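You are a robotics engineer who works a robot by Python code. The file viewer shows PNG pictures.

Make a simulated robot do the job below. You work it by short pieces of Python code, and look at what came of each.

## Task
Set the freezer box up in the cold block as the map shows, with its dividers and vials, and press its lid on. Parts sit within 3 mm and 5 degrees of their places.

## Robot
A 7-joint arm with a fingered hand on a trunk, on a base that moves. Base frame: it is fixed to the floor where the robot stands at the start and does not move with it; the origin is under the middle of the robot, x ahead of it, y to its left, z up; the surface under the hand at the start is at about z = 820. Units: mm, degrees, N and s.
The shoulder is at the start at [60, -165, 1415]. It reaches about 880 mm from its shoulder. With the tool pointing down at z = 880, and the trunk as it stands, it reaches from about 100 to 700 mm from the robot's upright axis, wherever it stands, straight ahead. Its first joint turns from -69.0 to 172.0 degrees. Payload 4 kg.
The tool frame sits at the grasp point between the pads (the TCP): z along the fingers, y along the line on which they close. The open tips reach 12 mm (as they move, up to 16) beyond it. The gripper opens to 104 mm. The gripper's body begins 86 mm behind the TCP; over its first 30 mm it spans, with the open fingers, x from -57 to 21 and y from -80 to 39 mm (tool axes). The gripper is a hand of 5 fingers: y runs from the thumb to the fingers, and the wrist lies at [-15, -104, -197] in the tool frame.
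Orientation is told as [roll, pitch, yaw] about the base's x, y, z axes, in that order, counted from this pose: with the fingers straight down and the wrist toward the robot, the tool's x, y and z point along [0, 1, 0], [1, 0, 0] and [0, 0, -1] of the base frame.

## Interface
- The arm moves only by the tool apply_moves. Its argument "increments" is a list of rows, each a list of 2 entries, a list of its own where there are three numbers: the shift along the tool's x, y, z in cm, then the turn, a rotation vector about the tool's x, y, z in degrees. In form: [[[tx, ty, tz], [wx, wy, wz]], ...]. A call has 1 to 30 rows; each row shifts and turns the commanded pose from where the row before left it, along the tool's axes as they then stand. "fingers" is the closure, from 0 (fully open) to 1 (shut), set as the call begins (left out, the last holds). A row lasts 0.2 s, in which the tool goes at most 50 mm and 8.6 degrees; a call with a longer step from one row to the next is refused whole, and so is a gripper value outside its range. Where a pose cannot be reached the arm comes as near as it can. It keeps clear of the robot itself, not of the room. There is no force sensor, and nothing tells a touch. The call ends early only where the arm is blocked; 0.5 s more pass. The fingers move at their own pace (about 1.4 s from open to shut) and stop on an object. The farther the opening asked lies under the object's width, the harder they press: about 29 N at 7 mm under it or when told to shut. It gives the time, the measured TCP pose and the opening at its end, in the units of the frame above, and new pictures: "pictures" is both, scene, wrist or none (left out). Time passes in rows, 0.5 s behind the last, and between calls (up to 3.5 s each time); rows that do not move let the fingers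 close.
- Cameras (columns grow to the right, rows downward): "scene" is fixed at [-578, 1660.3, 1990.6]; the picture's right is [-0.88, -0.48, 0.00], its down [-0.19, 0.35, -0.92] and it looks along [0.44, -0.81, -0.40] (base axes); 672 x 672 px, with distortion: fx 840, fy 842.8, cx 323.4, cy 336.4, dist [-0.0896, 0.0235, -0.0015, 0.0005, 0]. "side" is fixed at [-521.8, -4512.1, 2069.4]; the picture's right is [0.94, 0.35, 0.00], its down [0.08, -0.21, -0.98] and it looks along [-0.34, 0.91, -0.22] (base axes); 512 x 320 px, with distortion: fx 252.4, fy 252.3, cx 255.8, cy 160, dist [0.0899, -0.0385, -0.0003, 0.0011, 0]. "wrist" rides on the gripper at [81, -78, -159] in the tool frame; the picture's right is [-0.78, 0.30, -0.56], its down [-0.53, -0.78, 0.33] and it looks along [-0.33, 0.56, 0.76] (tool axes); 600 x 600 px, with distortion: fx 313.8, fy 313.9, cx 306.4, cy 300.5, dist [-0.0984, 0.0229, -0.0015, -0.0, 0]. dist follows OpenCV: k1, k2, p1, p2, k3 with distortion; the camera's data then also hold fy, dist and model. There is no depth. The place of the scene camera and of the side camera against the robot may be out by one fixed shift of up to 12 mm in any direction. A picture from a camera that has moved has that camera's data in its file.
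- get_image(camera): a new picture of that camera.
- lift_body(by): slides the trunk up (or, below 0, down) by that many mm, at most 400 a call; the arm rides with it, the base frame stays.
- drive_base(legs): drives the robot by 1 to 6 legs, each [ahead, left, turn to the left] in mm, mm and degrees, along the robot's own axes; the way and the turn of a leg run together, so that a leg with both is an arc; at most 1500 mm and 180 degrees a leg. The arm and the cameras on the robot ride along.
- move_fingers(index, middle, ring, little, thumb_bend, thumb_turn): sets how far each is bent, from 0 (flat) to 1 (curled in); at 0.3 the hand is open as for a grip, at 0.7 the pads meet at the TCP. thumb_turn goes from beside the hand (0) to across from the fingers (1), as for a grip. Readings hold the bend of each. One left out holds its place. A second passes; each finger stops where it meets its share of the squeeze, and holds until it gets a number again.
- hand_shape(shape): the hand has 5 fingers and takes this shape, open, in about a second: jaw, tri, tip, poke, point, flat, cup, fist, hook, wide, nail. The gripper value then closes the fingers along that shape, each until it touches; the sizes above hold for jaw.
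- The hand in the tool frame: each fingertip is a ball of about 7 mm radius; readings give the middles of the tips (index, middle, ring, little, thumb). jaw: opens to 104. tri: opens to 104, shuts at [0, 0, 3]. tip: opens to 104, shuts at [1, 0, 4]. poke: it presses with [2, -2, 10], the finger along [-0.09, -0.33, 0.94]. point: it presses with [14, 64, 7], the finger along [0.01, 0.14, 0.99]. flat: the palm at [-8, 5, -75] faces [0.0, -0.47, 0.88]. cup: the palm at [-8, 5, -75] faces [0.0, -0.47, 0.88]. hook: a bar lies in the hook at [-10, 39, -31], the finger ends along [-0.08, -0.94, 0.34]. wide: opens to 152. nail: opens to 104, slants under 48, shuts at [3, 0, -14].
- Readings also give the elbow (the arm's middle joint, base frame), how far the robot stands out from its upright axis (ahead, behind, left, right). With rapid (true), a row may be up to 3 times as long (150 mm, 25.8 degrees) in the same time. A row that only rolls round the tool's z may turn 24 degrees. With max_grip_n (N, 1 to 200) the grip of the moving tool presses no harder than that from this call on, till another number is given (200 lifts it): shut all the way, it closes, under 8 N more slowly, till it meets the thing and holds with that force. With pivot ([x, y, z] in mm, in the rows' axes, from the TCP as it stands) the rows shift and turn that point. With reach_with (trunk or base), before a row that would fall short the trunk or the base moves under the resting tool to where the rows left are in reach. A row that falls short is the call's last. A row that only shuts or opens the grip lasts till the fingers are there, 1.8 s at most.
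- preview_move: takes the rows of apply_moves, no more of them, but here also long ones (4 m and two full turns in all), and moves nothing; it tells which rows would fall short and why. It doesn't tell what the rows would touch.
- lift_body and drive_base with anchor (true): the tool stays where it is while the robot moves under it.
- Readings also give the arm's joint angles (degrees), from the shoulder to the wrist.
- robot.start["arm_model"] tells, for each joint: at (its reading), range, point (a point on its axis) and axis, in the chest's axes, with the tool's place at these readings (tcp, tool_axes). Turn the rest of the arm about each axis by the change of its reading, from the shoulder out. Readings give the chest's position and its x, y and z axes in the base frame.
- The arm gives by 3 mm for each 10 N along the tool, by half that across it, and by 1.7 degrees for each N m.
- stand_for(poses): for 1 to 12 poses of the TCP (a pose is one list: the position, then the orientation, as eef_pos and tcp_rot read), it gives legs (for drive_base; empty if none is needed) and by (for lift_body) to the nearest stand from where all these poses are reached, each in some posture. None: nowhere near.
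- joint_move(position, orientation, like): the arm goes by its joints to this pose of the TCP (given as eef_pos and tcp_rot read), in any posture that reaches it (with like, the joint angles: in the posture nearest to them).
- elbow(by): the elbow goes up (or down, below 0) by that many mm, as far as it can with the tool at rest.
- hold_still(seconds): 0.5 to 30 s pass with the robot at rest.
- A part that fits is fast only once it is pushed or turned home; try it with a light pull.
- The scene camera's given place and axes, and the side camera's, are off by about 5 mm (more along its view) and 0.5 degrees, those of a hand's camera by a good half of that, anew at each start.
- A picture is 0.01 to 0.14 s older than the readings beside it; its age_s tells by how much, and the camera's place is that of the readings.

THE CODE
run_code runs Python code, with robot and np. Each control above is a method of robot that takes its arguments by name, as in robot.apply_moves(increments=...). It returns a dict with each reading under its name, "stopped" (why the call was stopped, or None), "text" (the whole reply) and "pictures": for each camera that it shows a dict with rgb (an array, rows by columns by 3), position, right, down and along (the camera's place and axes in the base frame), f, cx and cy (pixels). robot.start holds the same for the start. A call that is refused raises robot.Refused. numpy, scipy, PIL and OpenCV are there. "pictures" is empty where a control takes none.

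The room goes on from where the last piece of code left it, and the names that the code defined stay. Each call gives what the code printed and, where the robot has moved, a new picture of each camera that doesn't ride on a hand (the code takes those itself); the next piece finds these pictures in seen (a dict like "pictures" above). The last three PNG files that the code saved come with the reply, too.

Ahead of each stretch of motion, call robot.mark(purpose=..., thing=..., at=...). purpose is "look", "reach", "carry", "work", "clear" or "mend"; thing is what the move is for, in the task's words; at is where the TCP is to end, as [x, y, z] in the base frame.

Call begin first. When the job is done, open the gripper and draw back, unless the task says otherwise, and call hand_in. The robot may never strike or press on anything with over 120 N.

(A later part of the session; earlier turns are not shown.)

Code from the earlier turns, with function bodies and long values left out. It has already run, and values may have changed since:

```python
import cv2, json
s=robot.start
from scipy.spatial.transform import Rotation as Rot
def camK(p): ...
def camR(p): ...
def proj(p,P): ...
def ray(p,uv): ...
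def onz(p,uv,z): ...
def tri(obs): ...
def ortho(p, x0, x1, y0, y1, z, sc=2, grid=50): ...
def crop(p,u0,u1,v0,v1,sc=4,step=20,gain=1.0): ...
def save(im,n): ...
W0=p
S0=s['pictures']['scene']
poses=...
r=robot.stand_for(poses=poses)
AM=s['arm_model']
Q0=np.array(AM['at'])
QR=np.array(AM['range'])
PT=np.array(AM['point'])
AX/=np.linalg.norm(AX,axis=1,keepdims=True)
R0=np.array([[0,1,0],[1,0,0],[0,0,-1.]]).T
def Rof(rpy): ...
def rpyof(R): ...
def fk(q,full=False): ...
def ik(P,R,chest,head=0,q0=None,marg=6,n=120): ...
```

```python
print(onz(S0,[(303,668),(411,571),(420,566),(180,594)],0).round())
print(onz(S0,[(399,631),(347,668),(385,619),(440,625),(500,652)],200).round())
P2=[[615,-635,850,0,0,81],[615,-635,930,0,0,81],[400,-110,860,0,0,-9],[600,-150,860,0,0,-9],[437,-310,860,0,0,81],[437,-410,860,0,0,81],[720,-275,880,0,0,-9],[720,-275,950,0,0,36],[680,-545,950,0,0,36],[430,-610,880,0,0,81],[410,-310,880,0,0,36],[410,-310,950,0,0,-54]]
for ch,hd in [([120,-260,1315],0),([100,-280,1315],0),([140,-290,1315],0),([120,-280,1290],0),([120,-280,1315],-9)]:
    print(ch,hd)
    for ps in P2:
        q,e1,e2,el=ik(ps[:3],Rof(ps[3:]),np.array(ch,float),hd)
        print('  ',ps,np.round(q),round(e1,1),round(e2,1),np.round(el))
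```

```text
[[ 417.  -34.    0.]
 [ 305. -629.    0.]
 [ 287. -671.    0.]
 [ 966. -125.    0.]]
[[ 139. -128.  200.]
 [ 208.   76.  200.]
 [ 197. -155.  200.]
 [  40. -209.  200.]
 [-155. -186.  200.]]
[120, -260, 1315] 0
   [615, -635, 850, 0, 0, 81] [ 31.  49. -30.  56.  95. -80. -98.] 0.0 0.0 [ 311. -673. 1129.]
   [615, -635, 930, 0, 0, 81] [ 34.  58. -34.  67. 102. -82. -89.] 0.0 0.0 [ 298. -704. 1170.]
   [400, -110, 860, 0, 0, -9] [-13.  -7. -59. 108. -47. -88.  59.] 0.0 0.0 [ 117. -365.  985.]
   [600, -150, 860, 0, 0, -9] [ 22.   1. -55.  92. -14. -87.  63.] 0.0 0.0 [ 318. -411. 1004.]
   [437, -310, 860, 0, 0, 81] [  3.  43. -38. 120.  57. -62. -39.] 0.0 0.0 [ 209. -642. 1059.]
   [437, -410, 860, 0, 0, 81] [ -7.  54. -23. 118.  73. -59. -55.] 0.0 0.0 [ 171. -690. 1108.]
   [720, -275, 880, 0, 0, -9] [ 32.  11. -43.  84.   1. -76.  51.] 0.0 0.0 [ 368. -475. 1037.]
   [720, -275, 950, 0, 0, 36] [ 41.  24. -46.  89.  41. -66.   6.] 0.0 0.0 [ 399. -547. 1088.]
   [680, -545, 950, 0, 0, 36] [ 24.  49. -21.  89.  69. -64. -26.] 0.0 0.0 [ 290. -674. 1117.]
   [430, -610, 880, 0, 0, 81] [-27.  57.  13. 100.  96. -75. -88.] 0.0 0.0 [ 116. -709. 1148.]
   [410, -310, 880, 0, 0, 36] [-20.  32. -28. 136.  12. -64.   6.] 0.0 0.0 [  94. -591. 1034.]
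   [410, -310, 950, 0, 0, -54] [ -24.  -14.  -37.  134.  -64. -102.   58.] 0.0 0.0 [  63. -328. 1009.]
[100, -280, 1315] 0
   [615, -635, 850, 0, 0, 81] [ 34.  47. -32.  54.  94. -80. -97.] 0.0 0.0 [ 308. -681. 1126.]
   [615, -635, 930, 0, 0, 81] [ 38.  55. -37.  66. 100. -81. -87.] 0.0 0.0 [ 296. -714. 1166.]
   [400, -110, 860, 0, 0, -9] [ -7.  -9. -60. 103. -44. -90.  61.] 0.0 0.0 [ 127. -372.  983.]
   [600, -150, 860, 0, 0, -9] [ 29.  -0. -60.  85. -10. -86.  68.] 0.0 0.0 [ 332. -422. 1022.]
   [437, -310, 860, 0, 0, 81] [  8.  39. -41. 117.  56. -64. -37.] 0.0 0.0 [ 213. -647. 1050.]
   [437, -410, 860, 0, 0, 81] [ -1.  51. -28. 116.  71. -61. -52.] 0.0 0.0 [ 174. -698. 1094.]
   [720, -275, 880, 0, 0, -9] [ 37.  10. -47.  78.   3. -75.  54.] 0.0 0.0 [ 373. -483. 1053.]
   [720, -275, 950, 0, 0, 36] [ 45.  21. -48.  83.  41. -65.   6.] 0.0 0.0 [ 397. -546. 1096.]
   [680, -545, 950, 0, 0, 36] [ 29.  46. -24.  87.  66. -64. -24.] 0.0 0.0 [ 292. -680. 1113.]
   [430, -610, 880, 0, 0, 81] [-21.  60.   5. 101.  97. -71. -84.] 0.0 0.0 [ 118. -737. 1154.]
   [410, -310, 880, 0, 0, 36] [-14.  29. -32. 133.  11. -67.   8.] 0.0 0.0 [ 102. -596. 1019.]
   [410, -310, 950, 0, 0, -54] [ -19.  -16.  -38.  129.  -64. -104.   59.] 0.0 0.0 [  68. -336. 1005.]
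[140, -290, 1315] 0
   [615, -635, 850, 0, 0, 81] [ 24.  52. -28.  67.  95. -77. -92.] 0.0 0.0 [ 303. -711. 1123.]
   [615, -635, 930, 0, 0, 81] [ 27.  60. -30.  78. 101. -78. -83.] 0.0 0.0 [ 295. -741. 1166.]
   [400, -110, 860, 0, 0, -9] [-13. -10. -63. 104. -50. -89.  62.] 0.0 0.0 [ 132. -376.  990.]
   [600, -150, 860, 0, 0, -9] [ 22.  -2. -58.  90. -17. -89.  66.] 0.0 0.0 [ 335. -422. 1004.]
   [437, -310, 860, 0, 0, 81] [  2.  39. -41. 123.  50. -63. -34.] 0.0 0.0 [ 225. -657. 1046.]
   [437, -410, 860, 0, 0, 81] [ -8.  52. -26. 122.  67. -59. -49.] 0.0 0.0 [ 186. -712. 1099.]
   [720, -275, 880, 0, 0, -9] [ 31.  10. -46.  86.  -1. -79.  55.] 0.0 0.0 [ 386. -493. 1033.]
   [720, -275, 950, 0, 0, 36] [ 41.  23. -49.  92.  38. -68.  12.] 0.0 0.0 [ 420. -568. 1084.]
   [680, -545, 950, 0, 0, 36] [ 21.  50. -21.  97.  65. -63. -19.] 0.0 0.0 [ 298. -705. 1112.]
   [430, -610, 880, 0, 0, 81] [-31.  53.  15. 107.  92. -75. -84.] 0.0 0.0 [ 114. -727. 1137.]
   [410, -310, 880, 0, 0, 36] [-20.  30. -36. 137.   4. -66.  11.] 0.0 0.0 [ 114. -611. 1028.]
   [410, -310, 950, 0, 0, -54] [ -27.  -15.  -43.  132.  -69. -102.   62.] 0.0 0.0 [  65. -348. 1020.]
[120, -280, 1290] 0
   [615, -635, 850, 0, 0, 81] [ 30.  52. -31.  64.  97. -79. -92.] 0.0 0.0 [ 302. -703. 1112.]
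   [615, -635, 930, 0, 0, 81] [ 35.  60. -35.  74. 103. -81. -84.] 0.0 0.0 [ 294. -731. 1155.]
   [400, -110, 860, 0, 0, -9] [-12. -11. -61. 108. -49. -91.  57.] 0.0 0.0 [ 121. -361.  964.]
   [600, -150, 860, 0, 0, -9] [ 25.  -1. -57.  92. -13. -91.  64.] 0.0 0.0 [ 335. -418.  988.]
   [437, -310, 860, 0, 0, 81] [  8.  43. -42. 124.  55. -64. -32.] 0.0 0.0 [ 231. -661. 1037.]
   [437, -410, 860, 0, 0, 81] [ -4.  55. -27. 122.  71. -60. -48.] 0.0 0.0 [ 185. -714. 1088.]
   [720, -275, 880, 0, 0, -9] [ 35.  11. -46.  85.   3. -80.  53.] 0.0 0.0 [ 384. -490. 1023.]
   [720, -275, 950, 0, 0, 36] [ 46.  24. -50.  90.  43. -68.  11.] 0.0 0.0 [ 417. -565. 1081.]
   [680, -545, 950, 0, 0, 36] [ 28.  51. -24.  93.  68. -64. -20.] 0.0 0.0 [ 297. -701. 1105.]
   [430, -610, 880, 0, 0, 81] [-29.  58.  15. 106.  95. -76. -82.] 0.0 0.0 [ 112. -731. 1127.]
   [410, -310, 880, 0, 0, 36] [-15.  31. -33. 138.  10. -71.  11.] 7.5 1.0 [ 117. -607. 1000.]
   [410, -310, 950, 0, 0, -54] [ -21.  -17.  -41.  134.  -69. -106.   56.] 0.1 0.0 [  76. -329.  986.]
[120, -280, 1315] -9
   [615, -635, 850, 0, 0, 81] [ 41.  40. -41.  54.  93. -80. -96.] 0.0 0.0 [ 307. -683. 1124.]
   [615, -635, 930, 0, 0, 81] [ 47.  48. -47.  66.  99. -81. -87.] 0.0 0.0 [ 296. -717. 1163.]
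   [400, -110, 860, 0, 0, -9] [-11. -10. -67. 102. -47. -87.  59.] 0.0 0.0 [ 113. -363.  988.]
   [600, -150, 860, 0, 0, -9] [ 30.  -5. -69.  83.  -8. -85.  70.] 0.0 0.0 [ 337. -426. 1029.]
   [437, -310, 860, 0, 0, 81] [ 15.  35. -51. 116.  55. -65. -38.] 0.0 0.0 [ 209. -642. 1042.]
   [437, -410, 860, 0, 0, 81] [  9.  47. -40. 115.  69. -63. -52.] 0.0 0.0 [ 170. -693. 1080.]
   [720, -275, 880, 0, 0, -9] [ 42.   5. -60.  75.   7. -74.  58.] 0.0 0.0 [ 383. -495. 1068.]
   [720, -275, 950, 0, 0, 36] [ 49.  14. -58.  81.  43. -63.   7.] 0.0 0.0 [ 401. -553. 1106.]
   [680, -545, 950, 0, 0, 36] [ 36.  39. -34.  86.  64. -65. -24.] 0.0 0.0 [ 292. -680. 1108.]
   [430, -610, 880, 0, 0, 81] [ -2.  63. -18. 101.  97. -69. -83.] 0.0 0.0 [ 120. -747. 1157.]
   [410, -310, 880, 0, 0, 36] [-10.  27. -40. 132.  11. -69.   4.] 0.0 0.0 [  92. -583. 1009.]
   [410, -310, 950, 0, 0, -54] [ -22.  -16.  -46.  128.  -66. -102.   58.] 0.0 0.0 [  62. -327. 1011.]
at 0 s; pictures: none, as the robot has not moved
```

```python
import pickle
LOG=[]
def snap(name,r=None):
    p=robot.get_image(camera='wrist')['pictures']['wrist']
    p=dict(p); p['name']=name
    if r is not None:
        p['eef']=np.array(r['eef_pos']);p['rot']=np.array(r['tcp_rot']);p['tips']=np.array(r['fingertips'])
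    LOG.append(p); return p
def show(r):
    print({k:r[k] for k in ['stopped','time_s','eef_pos','tcp_rot','grip_width','joint angles'] if k in r})
W0=dict(W0);W0['name']='W0';W0['eef']=np.array(s['eef_pos']);W0['rot']=np.array(s['tcp_rot']);LOG.append(W0)
robot.mark(purpose='reach',thing='freezer box',at=[615,-635,850])
r=robot.drive_base(legs=[[100,-255,0]]); print(r['text'])
W1=snap('W1',r)
r=robot.lift_body(by=-80); print(r['text'])
W2=snap('W2',r)
save(W1['rgb'],'w1.png');save(W2['rgb'],'w2.png')
```

```text
time_s: 2.9
eef_pos: [383.8, -743.6, 1090.3]
tcp_rot: [0.3, 0.0, -0.4]
grip_width: 103.6
shape: jaw
bend: [0.3, 0.3, 0.3, 0.3, 0.3, 0.97]
fingertips: [[6.4, 58.3, 2.6], [-11.2, 59.9, 4.3], [-28.1, 59.5, -0.1], [-43.5, 57.5, -19.2], [0.0, -58.9, 2.1]]
joint angles: [-28.4, 29.3, 57.6, 118.3, 61.8, -83.8, -24.7]
elbow: [30.0, -602.8, 1157.8]
trunk travel left (down, up): [-910.0, 0.0]
robot x, y, heading: [95.5, -256.2, -0.3]
stands out: [363.0, 240.0, 240.0, 549.0]
chest position: [98.7, -263.2, 1414.9]
chest axes: [[1.0, -0.006, -0.0002], [0.006, 1.0, 0.0039], [0.0001, -0.0039, 1.0]]
time_s: 4.4
eef_pos: [383.6, -744.3, 1012.8]
tcp_rot: [0.2, -0.1, -0.3]
grip_width: 103.6
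shape: jaw
bend: [0.3, 0.3, 0.3, 0.3, 0.3, 0.97]
fingertips: [[6.4, 58.3, 2.6], [-11.2, 59.9, 4.3], [-28.1, 59.5, -0.1], [-43.5, 57.5, -19.2], [0.0, -58.9, 2.1]]
joint angles: [-28.4, 29.5, 57.6, 118.3, 61.9, -83.8, -24.6]
elbow: [30.3, -607.7, 1079.7]
trunk travel left (down, up): [-830.0, 80.0]
robot x, y, heading: [95.6, -256.5, -0.3]
stands out: [364.0, 240.0, 240.0, 548.0]
chest position: [100.2, -262.6, 1334.6]
chest axes: [[1.0, -0.006, 0.0], [0.006, 1.0, 0.0036], [0.0, -0.0036, 1.0]]
at 4 s; pictures: scene, side, w1.png, w2.png
```

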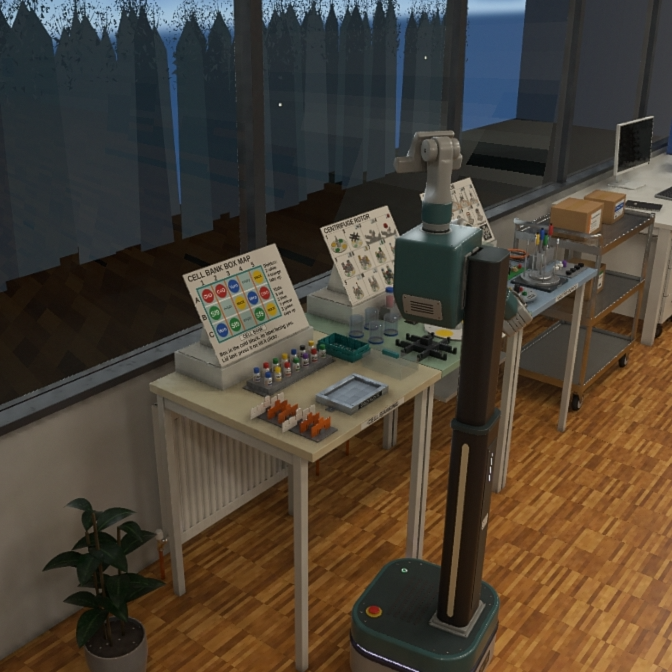

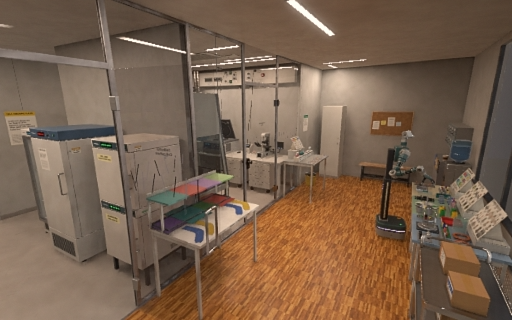

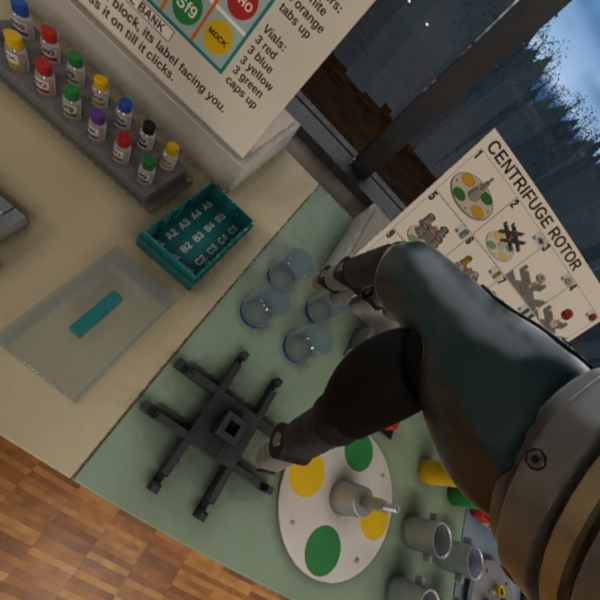

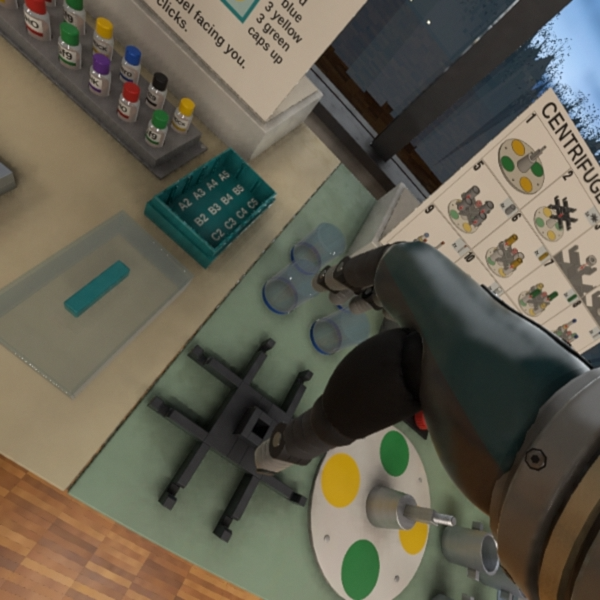

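```python
save(crop(W2,135,285,135,275,7,10,1.5),'c2.png')
save(crop(W1,125,265,170,300,7,10,1.5),'c1.png')
for p in [W0,W1,W2]:
    R=Rof(p['rot']); print(R.T@(p['position']-p['eef']), (camR(p)@R).round(4).tolist())
```

```text
[  79.47924995  -75.97948631 -159.92916084] [[-0.7752, 0.2957, -0.5582], [-0.5358, -0.776, 0.333], [-0.3347, 0.5572, 0.7599]]
[  80.29192258  -78.75659514 -160.18179013] [[-0.7757, 0.2954, -0.5577], [-0.5352, -0.7763, 0.3332], [-0.3345, 0.5569, 0.7602]]
[  81.95401109  -76.64927976 -159.04891694] [[-0.7756, 0.2961, -0.5575], [-0.5347, -0.7776, 0.3309], [-0.3355, 0.5547, 0.7614]]
at 4 s; pictures: c2.png, c1.png
```

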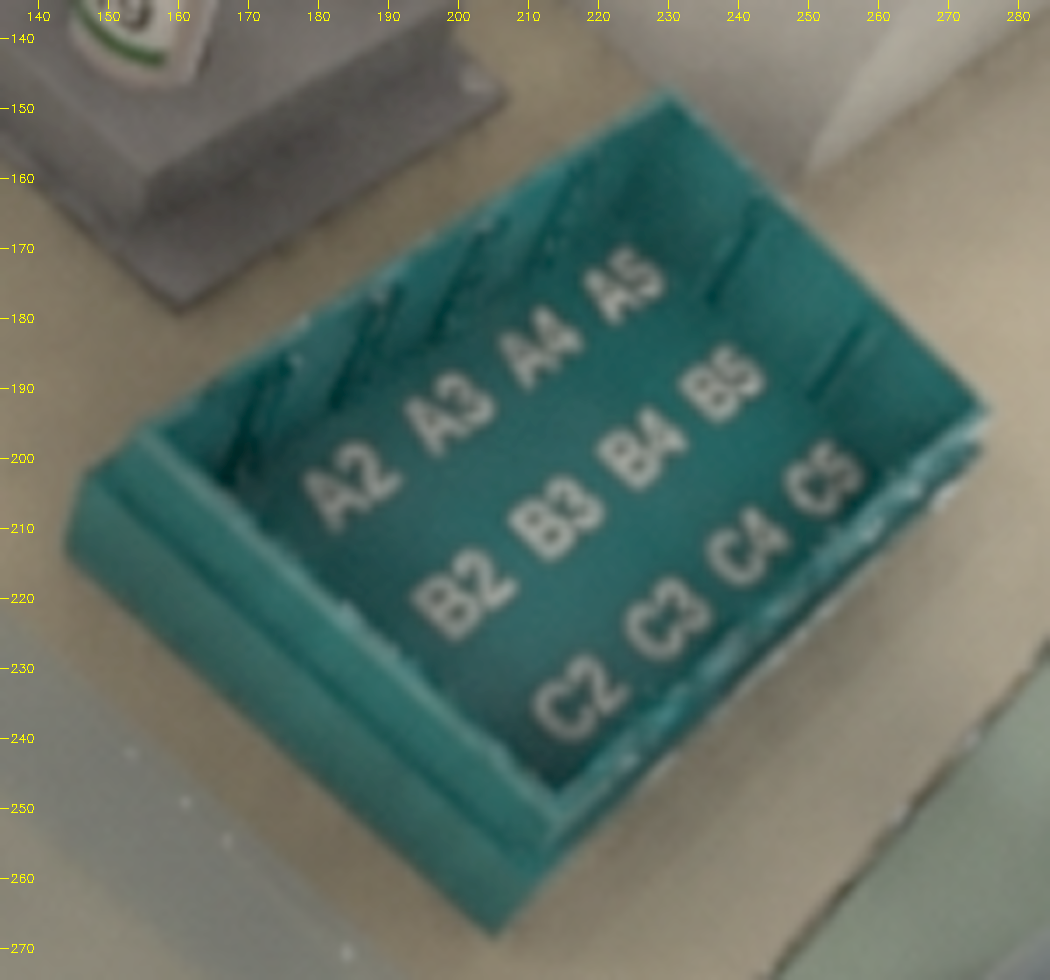

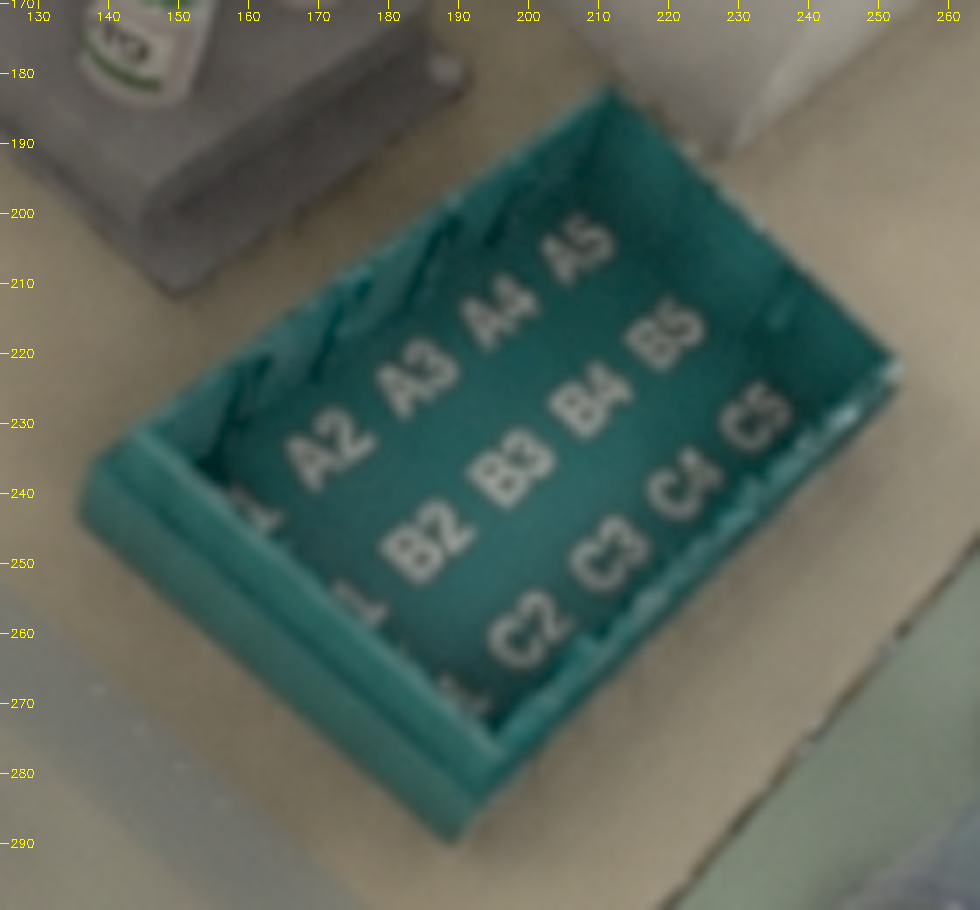

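```python
np.set_printoptions(suppress=True,precision=2,linewidth=150)
print('top FL',tri([(W2,(230.2,147.1)),(W1,(211.6,181.4)),(W0,(345.5,238.5))]))
print('top FR',tri([(W2,(276.2,192.8)),(W1,(253.8,221.2))]))
print('top NL',tri([(W2,(154.5,195.2)),(W1,(143.8,230.6))]))
print('top NR',tri([(W2,(213.8,251.9)),(W1,(195.5,278.8))]))
print('bot NL',tri([(W2,(143.8,213.1)),(W1,(135.6,243.1)),(W0,(302.5,290.5))]))
print('bot NR',tri([(W2,(205.2,268.5)),(W1,(189.1,290.4)),(W0,(340.5,326))]))
print('rack corner',tri([(W2,(160.3,179.3)),(W1,(149.5,212.3)),(W0,(305.5,264.5))]))
for z in (856,858,860,862):
    c=onz(W2,[(230.2,147.1),(276.2,192.8),(213.8,251.9),(154.5,195.2)],z); print(z,c[:,:2].tolist(),np.linalg.norm(c-np.roll(c,1,0),axis=1),c.mean(0))
print(onz(W2,[(143.8,213.1),(205.2,268.5)],820))
```

```text
top FL (array([ 681.95, -609.05,  857.08]), [array([-0.1,  0.2]), array([-0.,  0.]), array([ 0.1, -0.1])])
top FR (array([ 667.23, -697.77,  855.5 ]), [array([0.4, 0.4]), array([-0.4, -0.3])])
top NL (array([ 535.36, -582.73,  861.26]), [array([0., 0.]), array([-0., -0.])])
top NR (array([ 513.44, -670.41,  865.63]), [array([0.5, 0.3]), array([-0.4, -0.3])])
bot NL (array([ 533.85, -577.5 ,  823.84]), [array([ 0.4, -1.2]), array([ 0.2, -0.3]), array([-0.4,  1. ])])
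bot NR (array([ 513.15, -672.68,  828.2 ]), [array([ 0.6, -1.1]), array([ 0.1, -0.6]), array([-0.4,  1.2])])
rack corner (array([ 590.58, -564.09,  822.48]), [array([-0.1, -0.5]), array([ 0.4, -0.2]), array([-0.2,  0.5])])
856 [[683.6680187858531, -608.8359445154681], [666.7353496162976, -696.9481340698138], [519.9469934794129, -669.9806129157924], [539.2195125506232, -581.3794583785312]] [147.03  89.72 149.24  90.67] [ 602.39 -639.29  856.  ]
858 [[681.2846768948034, -609.1755904362562], [664.4591765174603, -696.730107904815], [518.59986060929, -669.9332672644266], [537.7504017116953, -581.8928795280342]] [146.1   89.16 148.3   90.1 ] [ 600.52 -639.43  858.  ]
860 [[678.9013350037537, -609.5152363570444], [662.183003418623, -696.5120817398162], [517.2527277391671, -669.8859216130609], [536.2812908727673, -582.4063006775372]] [145.17  88.59 147.36  89.53] [ 598.65 -639.58  860.  ]
862 [[676.517993112704, -609.8548822778325], [659.9068303197856, -696.2940555748173], [515.9055948690443, -669.838575961695], [534.8121800338392, -582.9197218270401]] [144.24  88.02 146.41  88.95] [ 596.79 -639.73  862.  ]
[[ 534.58 -577.17  820.  ]
 [ 516.22 -673.07  820.  ]]
at 4 s; pictures: none, as the robot has not moved
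```

```python
from scipy.spatial.transform import Slerp
CMD=[np.array([384.0,-744.0,1011.8]),Rof([0.2,0,-0.35])]
HIST=[]
def plan(wps,start=None,acc=450.,wmax=40.):
    """wps: (pos, rpy or R, speed mm/s, blend radius)"""
    P0,Rr0=start or CMD
    Ps=[np.array(P0,float)];Rs=[Rr0];V=[];B=[]
    for w in wps:
        Ps.append(np.array(w[0],float)); o=w[1]
        Rs.append(Rs[-1] if o is None else (np.array(o) if np.ndim(o)==2 else Rof(o)))
        V.append(w[2] if len(w)>2 else 220.);B.append(w[3] if len(w)>3 else 25.)
    n=len(V)
    ang=[np.degrees(Rot.from_matrix(Rs[i].T@Rs[i+1]).magnitude()) for i in range(n)]
    L=[max(np.linalg.norm(Ps[i+1]-Ps[i]),ang[i]/wmax*220.,1e-3) for i in range(n)]
    S=np.r_[0,np.cumsum(L)]
    rv=np.array([Rot.from_matrix(R@Rs[0].T).as_rotvec() for R in Rs])
    X=np.c_[np.array(Ps),rv]
    ss=np.linspace(0,S[-1],max(200,int(S[-1]*4)))
    lin=lambda t: np.stack([np.interp(t,S,X[:,k]) for k in range(6)],-1)
    D=lin(ss)
    for i in range(1,n):
        b=min(B[i-1],L[i-1]/2,L[i]/2)
        if b>0.01:
            m=np.abs(ss-S[i])<b; t=((ss[m]-S[i]+b)/(2*b))[:,None]
            D[m]=(1-t)**2*lin(S[i]-b)+2*t*(1-t)*X[i]+t*t*lin(S[i]+b)
    v=np.array(V,float)[np.clip(np.searchsorted(S,ss,side='right')-1,0,n-1)]
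    ds=ss[1]-ss[0]
    for i in range(1,n):
        d1=(X[i]-X[i-1])[:3]/L[i-1];d2=(X[i+1]-X[i])[:3]/L[i];dd=np.linalg.norm(d1-d2)
        b=min(B[i-1],L[i-1]/2,L[i]/2)
        if dd>0.05:
            m=np.abs(ss-S[i])<=max(b,ds); v[m]=np.minimum(v[m],max(np.sqrt(acc*2*b/dd),15))
    v[0]=v[-1]=3
    for i in range(1,len(v)): v[i]=min(v[i],np.sqrt(v[i-1]**2+2*acc*ds))
    for i in range(len(v)-2,-1,-1): v[i]=min(v[i],np.sqrt(v[i+1]**2+2*acc*ds))
    T=np.r_[0,np.cumsum(2*ds/(v[1:]+v[:-1]))]
    N=int(np.ceil(T[-1]/0.2)); tt=np.linspace(0,T[-1],N+1)[1:]
    Y=np.stack([np.interp(tt,T,D[:,k]) for k in range(6)],-1)
    return [(y[:3],Rot.from_rotvec(y[3:]).as_matrix()@Rs[0]) for y in Y]
def torows(path,start=None):
    P,R=start or CMD; rows=[]
    for p_,r_ in path:
        rows.append([(R.T@(p_-P)/10).round(5).tolist(),np.degrees(Rot.from_matrix(R.T@r_).as_rotvec()).round(5).tolist()]); P,R=p_,r_
    return rows
def go(wps,name=None,pre=0,post=0,**kw):
    global CMD,last
    path=plan(wps); path=[tuple(CMD)]*pre+path+[path[-1]]*post
    rows=torows(path)
    assert len(rows)<=30,len(rows)
    r=robot.apply_moves(increments=rows,**kw)
    CMD=[path[-1][0].copy(),path[-1][1].copy()]
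    return after(r,name,len(rows))
def after(r,name=None,n=0):
    global last
    last=r
    e=np.array(r['eef_pos'])-CMD[0]; er=np.degrees(Rot.from_matrix(Rof(r['tcp_rot'])@CMD[1].T).as_rotvec())
    HIST.append(dict(cmd=CMD[0].copy(),cmdR=CMD[1].copy(),r={k:v for k,v in r.items() if k not in('pictures','text')},name=name))
    print(name,'rows',n,'t',r['time_s'],'stop',r['stopped'],'cmd',CMD[0],'meas-cmd',e,er,'grip',r['grip_width'])
    ex=[l for l in r['text'].split('\n') if l.split(':')[0] not in ('time_s','eef_pos','tcp_rot','grip_width','shape','bend','fingertips','joint angles','elbow','trunk travel left (down, up)','robot x, y, heading','stands out','chest position','chest axes')]
    if ex: print('   !!',ex)
    if name:
        p=snap(name,r); p['cmd']=CMD[0].copy();p['cmdR']=CMD[1].copy();p['q']=np.array(r['joint angles']);p['chest']=np.array(r['chest position']);p['chestA']=np.array(r['chest axes']); V_[name]=p
    return r
def grip(f,name=None,n=1,**kw):
    r=robot.apply_moves(increments=[[[0,0,0],[0,0,0]]]*n,fingers=f,**kw); return after(r,name,n)
def pv(wps):
    rows=torows(plan(wps)); print(len(rows),robot.preview_move(increments=rows)['text'])
V_={'W0':W0,'W1':W1,'W2':W2}
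wp=[([598,-640,945],[0,0,79.7],220)]
pv(wp)
r=robot.hand_shape(shape='tri'); print(r['text'])
```

```text
13 every row is in reach
fingertips at the last pose, as now bent (base frame): [[602.0, -580.0, 942.0], [618.0, -582.0, 941.0], [635.0, -585.0, 945.0], [650.0, -590.0, 964.0], [586.0, -696.0, 944.0]]
time_s: 5.3
eef_pos: [382.4, -743.8, 1012.2]
tcp_rot: [0.1, 0.1, -0.4]
grip_width: 102.3
shape: tri
bend: [0.31, 0.3, 0.92, 0.92, 0.3, 0.97]
fingertips: [[7.9, 58.1, 2.2], [-9.5, 58.1, 4.2], [-25.5, -6.4, -50.8], [-37.0, -8.7, -56.7], [0.0, -58.9, 2.1]]
joint angles: [-28.5, 29.4, 57.5, 118.2, 61.8, -83.7, -24.8]
elbow: [30.3, -607.7, 1079.7]
trunk travel left (down, up): [-830.0, 80.0]
robot x, y, heading: [95.6, -256.5, -0.3]
stands out: [363.0, 240.0, 240.0, 549.0]
chest position: [100.1, -262.6, 1334.6]
chest axes: [[1.0, -0.006, 0.0], [0.006, 1.0, 0.0036], [0.0, -0.0036, 1.0]]
at 5 s; pictures: scene, side
```

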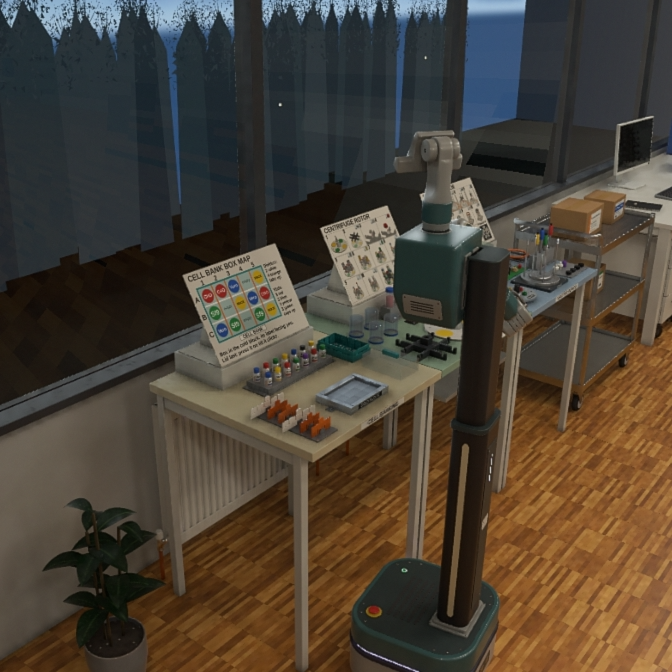

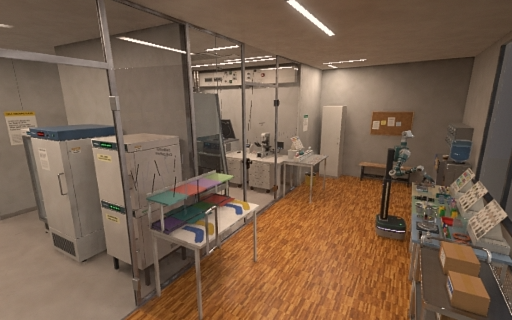

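```python
CMD=[np.array([383.3,-744.0,1012.0]),Rof([0.2,0,-0.35])]
r=go([([590,-645,965],[0,0,76],220,30),([598,-640,925],[0,0,79.7],150)],name='B0')
print(r['joint angles'],r['elbow'])
save(cv2.resize(V_['B0']['rgb'],None,fx=1.7,fy=1.7,interpolation=cv2.INTER_CUBIC),'w.png')
```

```text
B0 rows 14 t 9.3 stop None cmd [ 598. -640.  925.] meas-cmd [1.5 3.5 0. ] [-0.13 -0.18  0.1 ] grip 102.3
   !! ["joints allow a turn about the tool's z of: [300.0, -90.0]"]
[26.0, 43.4, -6.4, 65.5, 78.3, -94.2, -89.9] [283.9, -654.9, 1120.5]
at 9 s; pictures: scene, side, w.png
```

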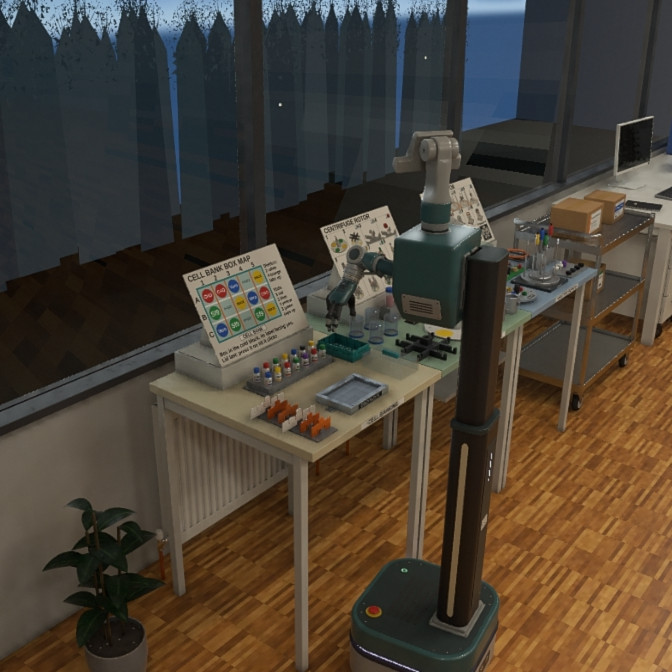

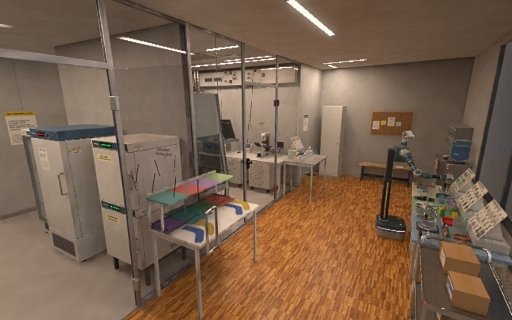

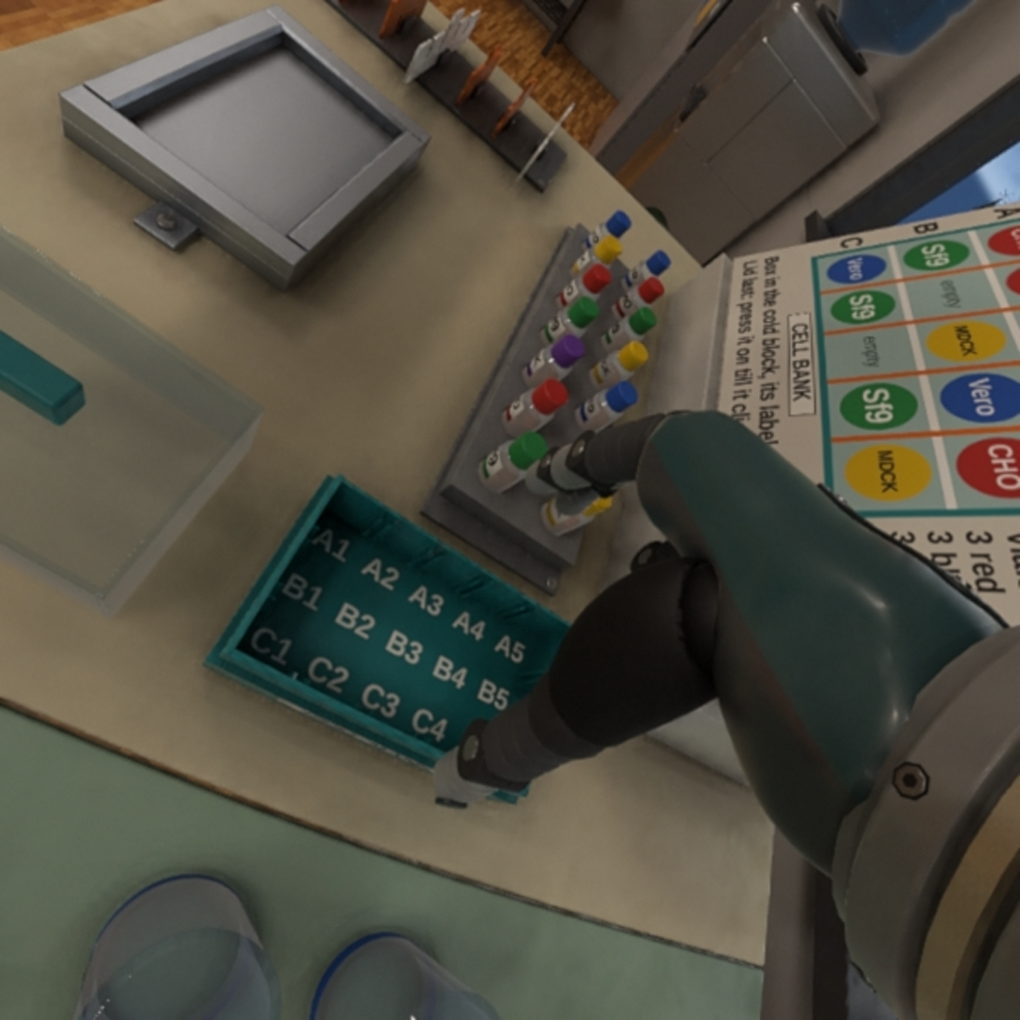

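```python
B0=V_['B0']
save(crop(B0,110,350,270,490,5,10,1.6),'c1.png')
save(crop(B0,25,265,0,180,5,10,1.2),'c2.png')
save(crop(W0,55,255,180,355,6,10,1.2),'c3.png')
R=Rof(B0['rot']); print(R.T@(B0['position']-B0['eef']))
def fkbase(q,chest,A):
    P,R=fk(q); A=np.array(A).T; return chest+A@P, A@R
for h in HIST:
    r=h['r'];P,R=fkbase(r['joint angles'],np.array(r['chest position']),r['chest axes']); print(P,rpyof(R),r['eef_pos'],r['tcp_rot'])
```

```text
[  80.2   -78.31 -160.44]
[ 599.31 -633.08  926.74] [-0.06  0.4  79.87] [599.5, -636.5, 925.0] [-0.2, 0.1, 79.8]
at 9 s; pictures: c1.png, c2.png, c3.png
```

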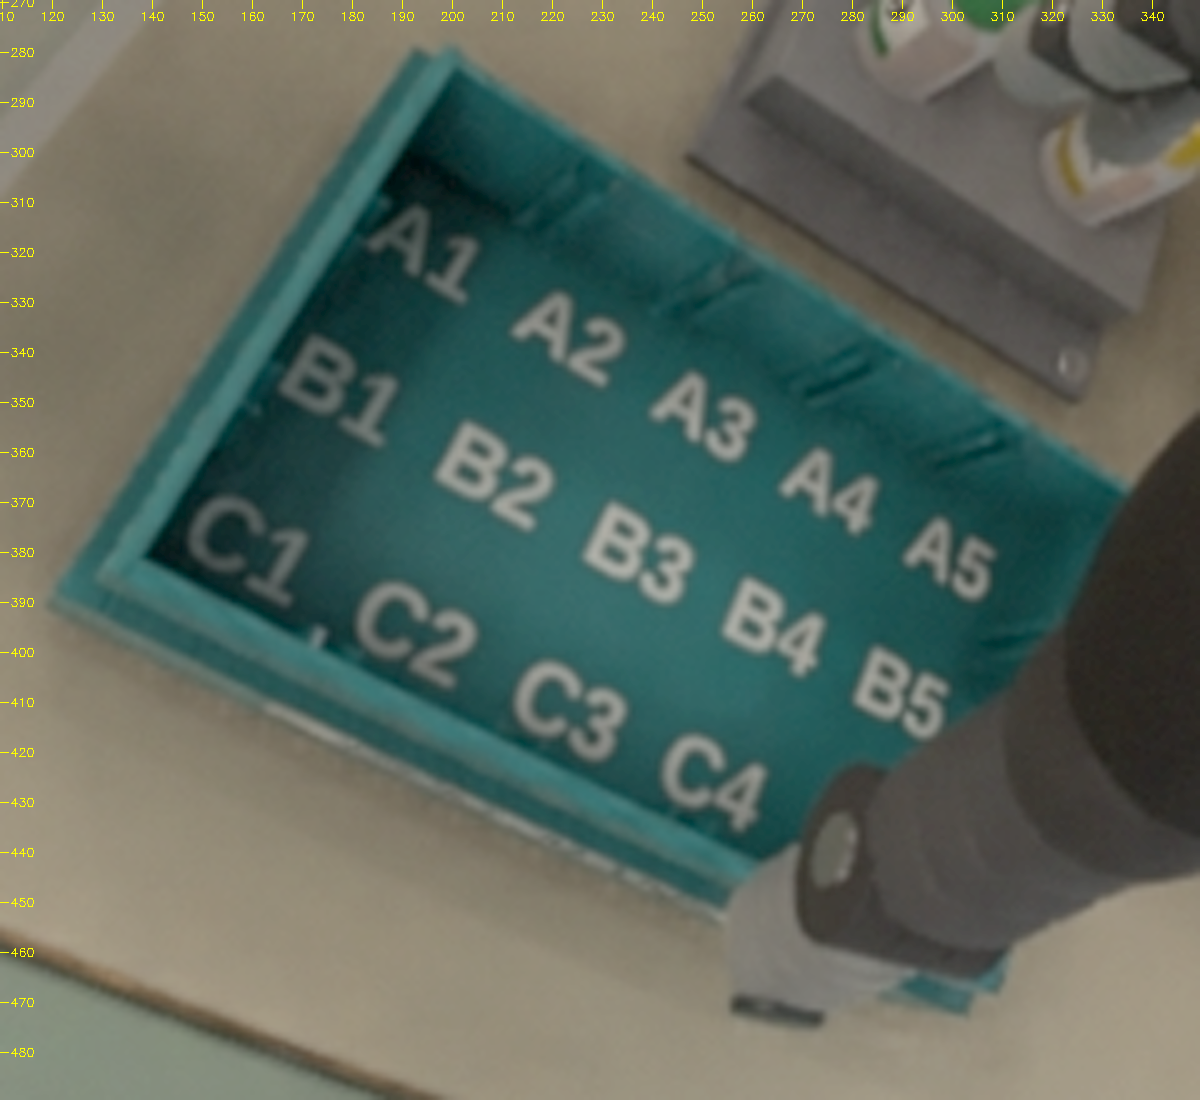

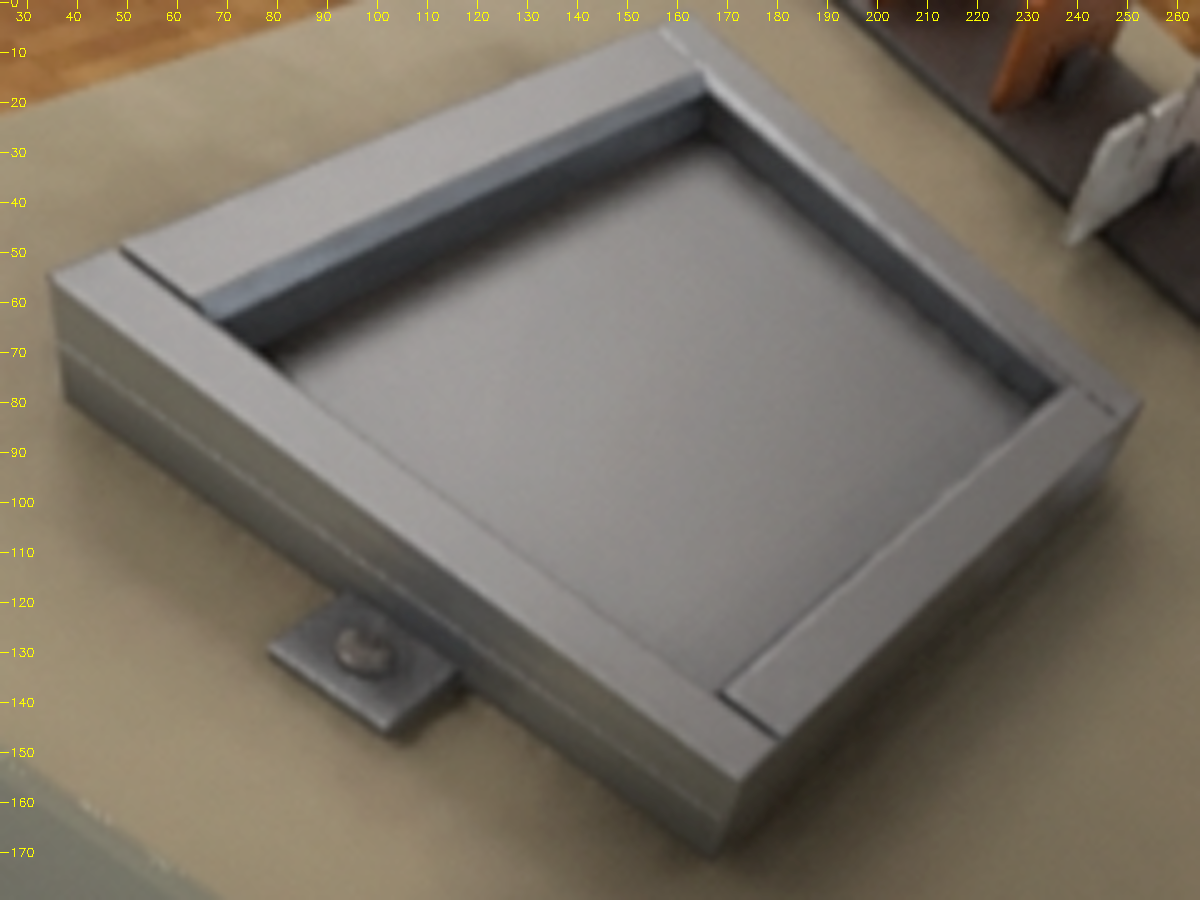

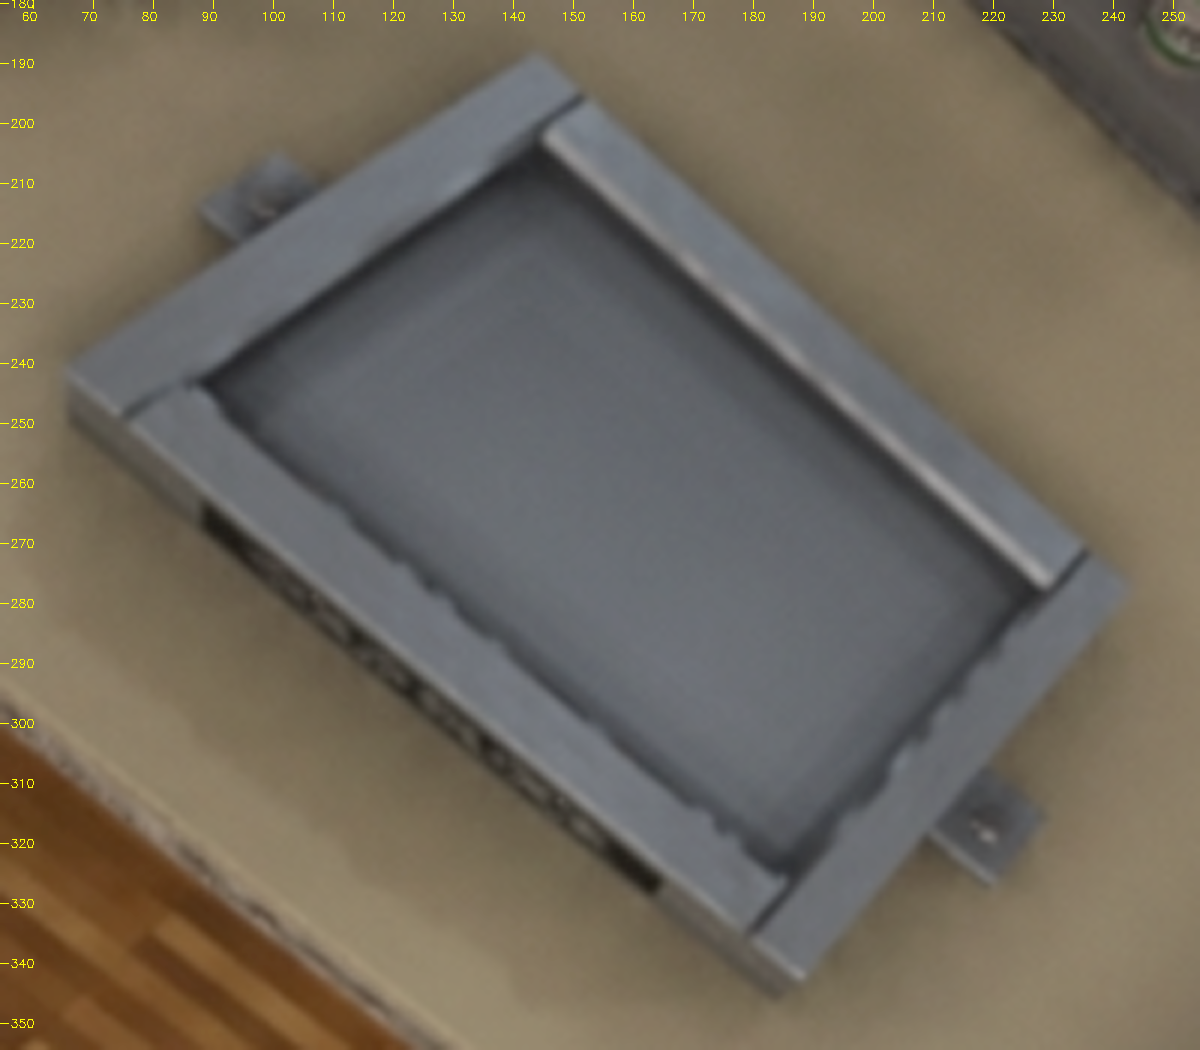

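```python
print('box top NL',tri([(W2,(154.5,195.2)),(W1,(143.8,230.6)),(B0,(199.9,278.5))]))
print('box top NR',tri([(W2,(213.8,251.9)),(W1,(195.5,278.8)),(B0,(128.9,384.5))]))
print('B3',tri([(W2,(213.7,208.6)),(W1,(197.7,236.2)),(B0,(237.3,380.5))]))
print('A5',tri([(W2,(223.7,175)),(W1,(207,205)),(B0,(299.5,381.5))]))
print('rack corner',tri([(W2,(160.3,179.3)),(W1,(149.5,212.3)),(W0,(305.5,264.5)),(B0,(246.5,301.3))]))
print('blk NR',tri([(W0,(188.3,342.8)),(B0,(34.1,54.5))]))
print('blk FR',tri([(W0,(242.8,278.2)),(B0,(172.1,155.5))]))
print('blk FL',tri([(W0,(144.5,187.8)),(B0,(253.1,79.9))]))
print('blk NL',tri([(W0,(65,241.5)),(B0,(160.9,1.5))]))
print('blk bNR',tri([(W0,(184.2,345.8)),(B0,(37.5,79.9))]))
print('ear',tri([(W0,(219.5,326.7)),(B0,(78.1,129.5))]),tri([(W0,(228.7,315.7)),(B0,(101.9,145.5))]))
save(np.hstack([ortho(p,510,700,-710,-570,860,4,10) for p in (W2,B0)]),'c1.png')
```

```text
box top NL (array([ 534.19, -582.82,  863.58]), [array([-0.1, -0.6]), array([-0.2, -0.3]), array([-1. ,  0.9])])
box top NR (array([ 516.61, -670.32,  860.56]), [array([0.2, 0.4]), array([-0.4, -0.6]), array([-0.5,  0.5])])
B3 (array([ 597.36, -639.41,  828.76]), [array([ 0.3, -0.5]), array([-0.5,  0.2]), array([-0.3,  0.6])])
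A5 (array([ 657.06, -622.98,  831.22]), [array([ 0.2, -0.2]), array([-0.3,  0.3]), array([0.2, 0.1])])
rack corner (array([ 588.41, -564.07,  824.89]), [array([-0.7, -0.7]), array([-0.2, -0.2]), array([0.1, 0.8]), array([0.7, 0.8])])
blk NR (array([ 343.73, -447.55,  848.89]), [array([-0.1, -0.4]), array([-0.8, -0. ])])
blk FR (array([ 472.13, -469.34,  848.24]), [array([ 0. , -0.3]), array([-0.5,  0.1])])
blk FL (array([ 504.73, -283.91,  849.7 ]), [array([-0.1,  0.3]), array([ 0.3, -0.1])])
blk NL (array([ 374.35, -262.4 ,  849.5 ]), [array([ 0. , -0.1]), array([-0.1,  0. ])])
blk bNR (array([ 344.49, -447.68,  825.84]), [array([0., 0.]), array([0., 0.])])
ear (array([ 393.55, -477.11,  827.46]), [array([0., 0.]), array([ 0.1, -0. ])]) (array([ 415.96, -481.16,  828.14]), [array([-0. , -0.1]), array([-0.2,  0. ])])
at 9 s; pictures: c1.png
```

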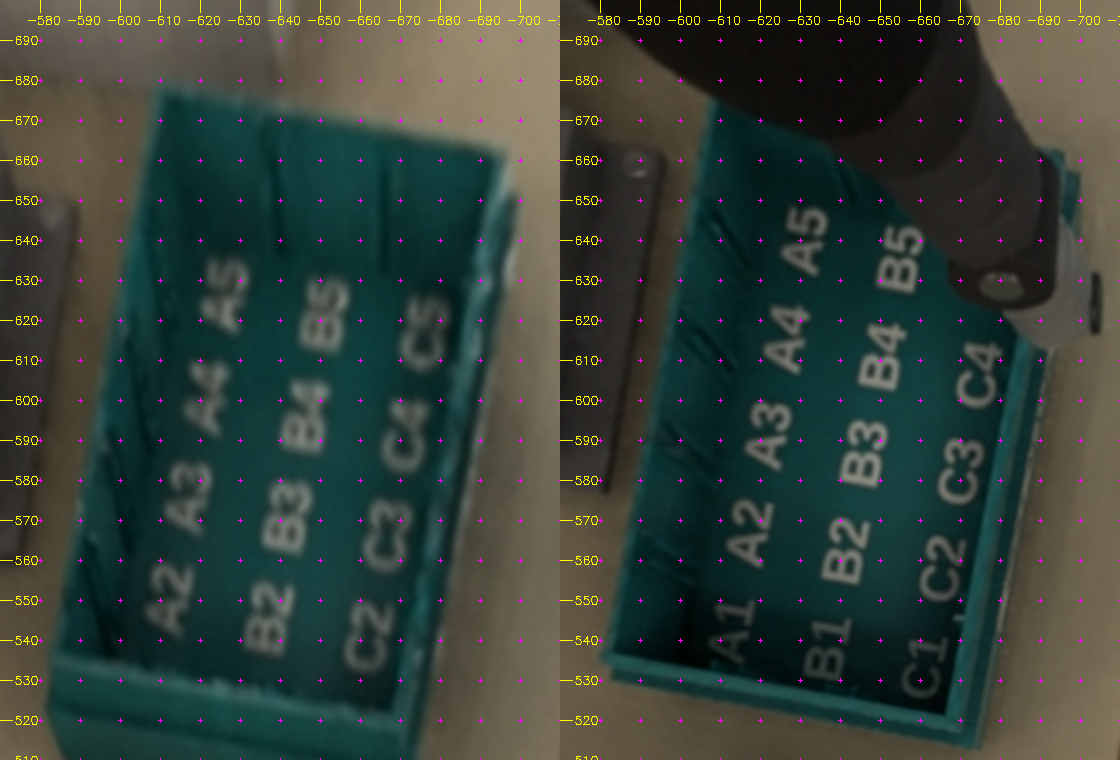

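```python
print('step',tri([(W2,(147.1,202.4)),(B0,(192.5,279.1))]))
OFF=np.array([1.9,3.3,0.7])
robot.mark(purpose='reach',thing='freezer box',at=[597,-639.4,859])
r=go([(np.array([597,-639.4,885])-OFF,[0,0,79.7],120,10),(np.array([597,-639.4,859.5])-OFF,[0,0,79.7],60)],name='B1')
r=grip(1.0,name='B2',max_grip_n=15); print(r['fingertips'],r['bend'])
save(np.hstack([V_['B1']['rgb'],V_['B2']['rgb']]),'w.png')
```

```text
step (array([ 530.9 , -578.22,  848.92]), [array([-0.4, -0.8]), array([-0.8,  0.8])])
B1 rows 5 t 10.7 stop None cmd [ 595.1 -642.7  858.8] meas-cmd [ 0.3  2.2 -0.2] [-0.12 -0.08  0.1 ] grip 102.3
   !! ["joints allow a turn about the tool's z of: [280.0, -80.0]"]
B2 rows 1 t 11.8 stop None cmd [ 595.1 -642.7  858.8] meas-cmd [ 0.3  2.1 -0.1] [-0.12 -0.08  0.1 ] grip 83.6
   !! ["joints allow a turn about the tool's z of: [280.0, -80.0]"]
[[9.0, 49.1, 4.3], [-9.0, 49.1, 3.5], [-25.3, -6.5, -55.5], [-36.1, -7.4, -61.8], [0.2, -52.1, 2.5]] [0.38, 0.37, 0.96, 0.97, 0.38, 0.98]
at 12 s; pictures: scene, side, w.png
```

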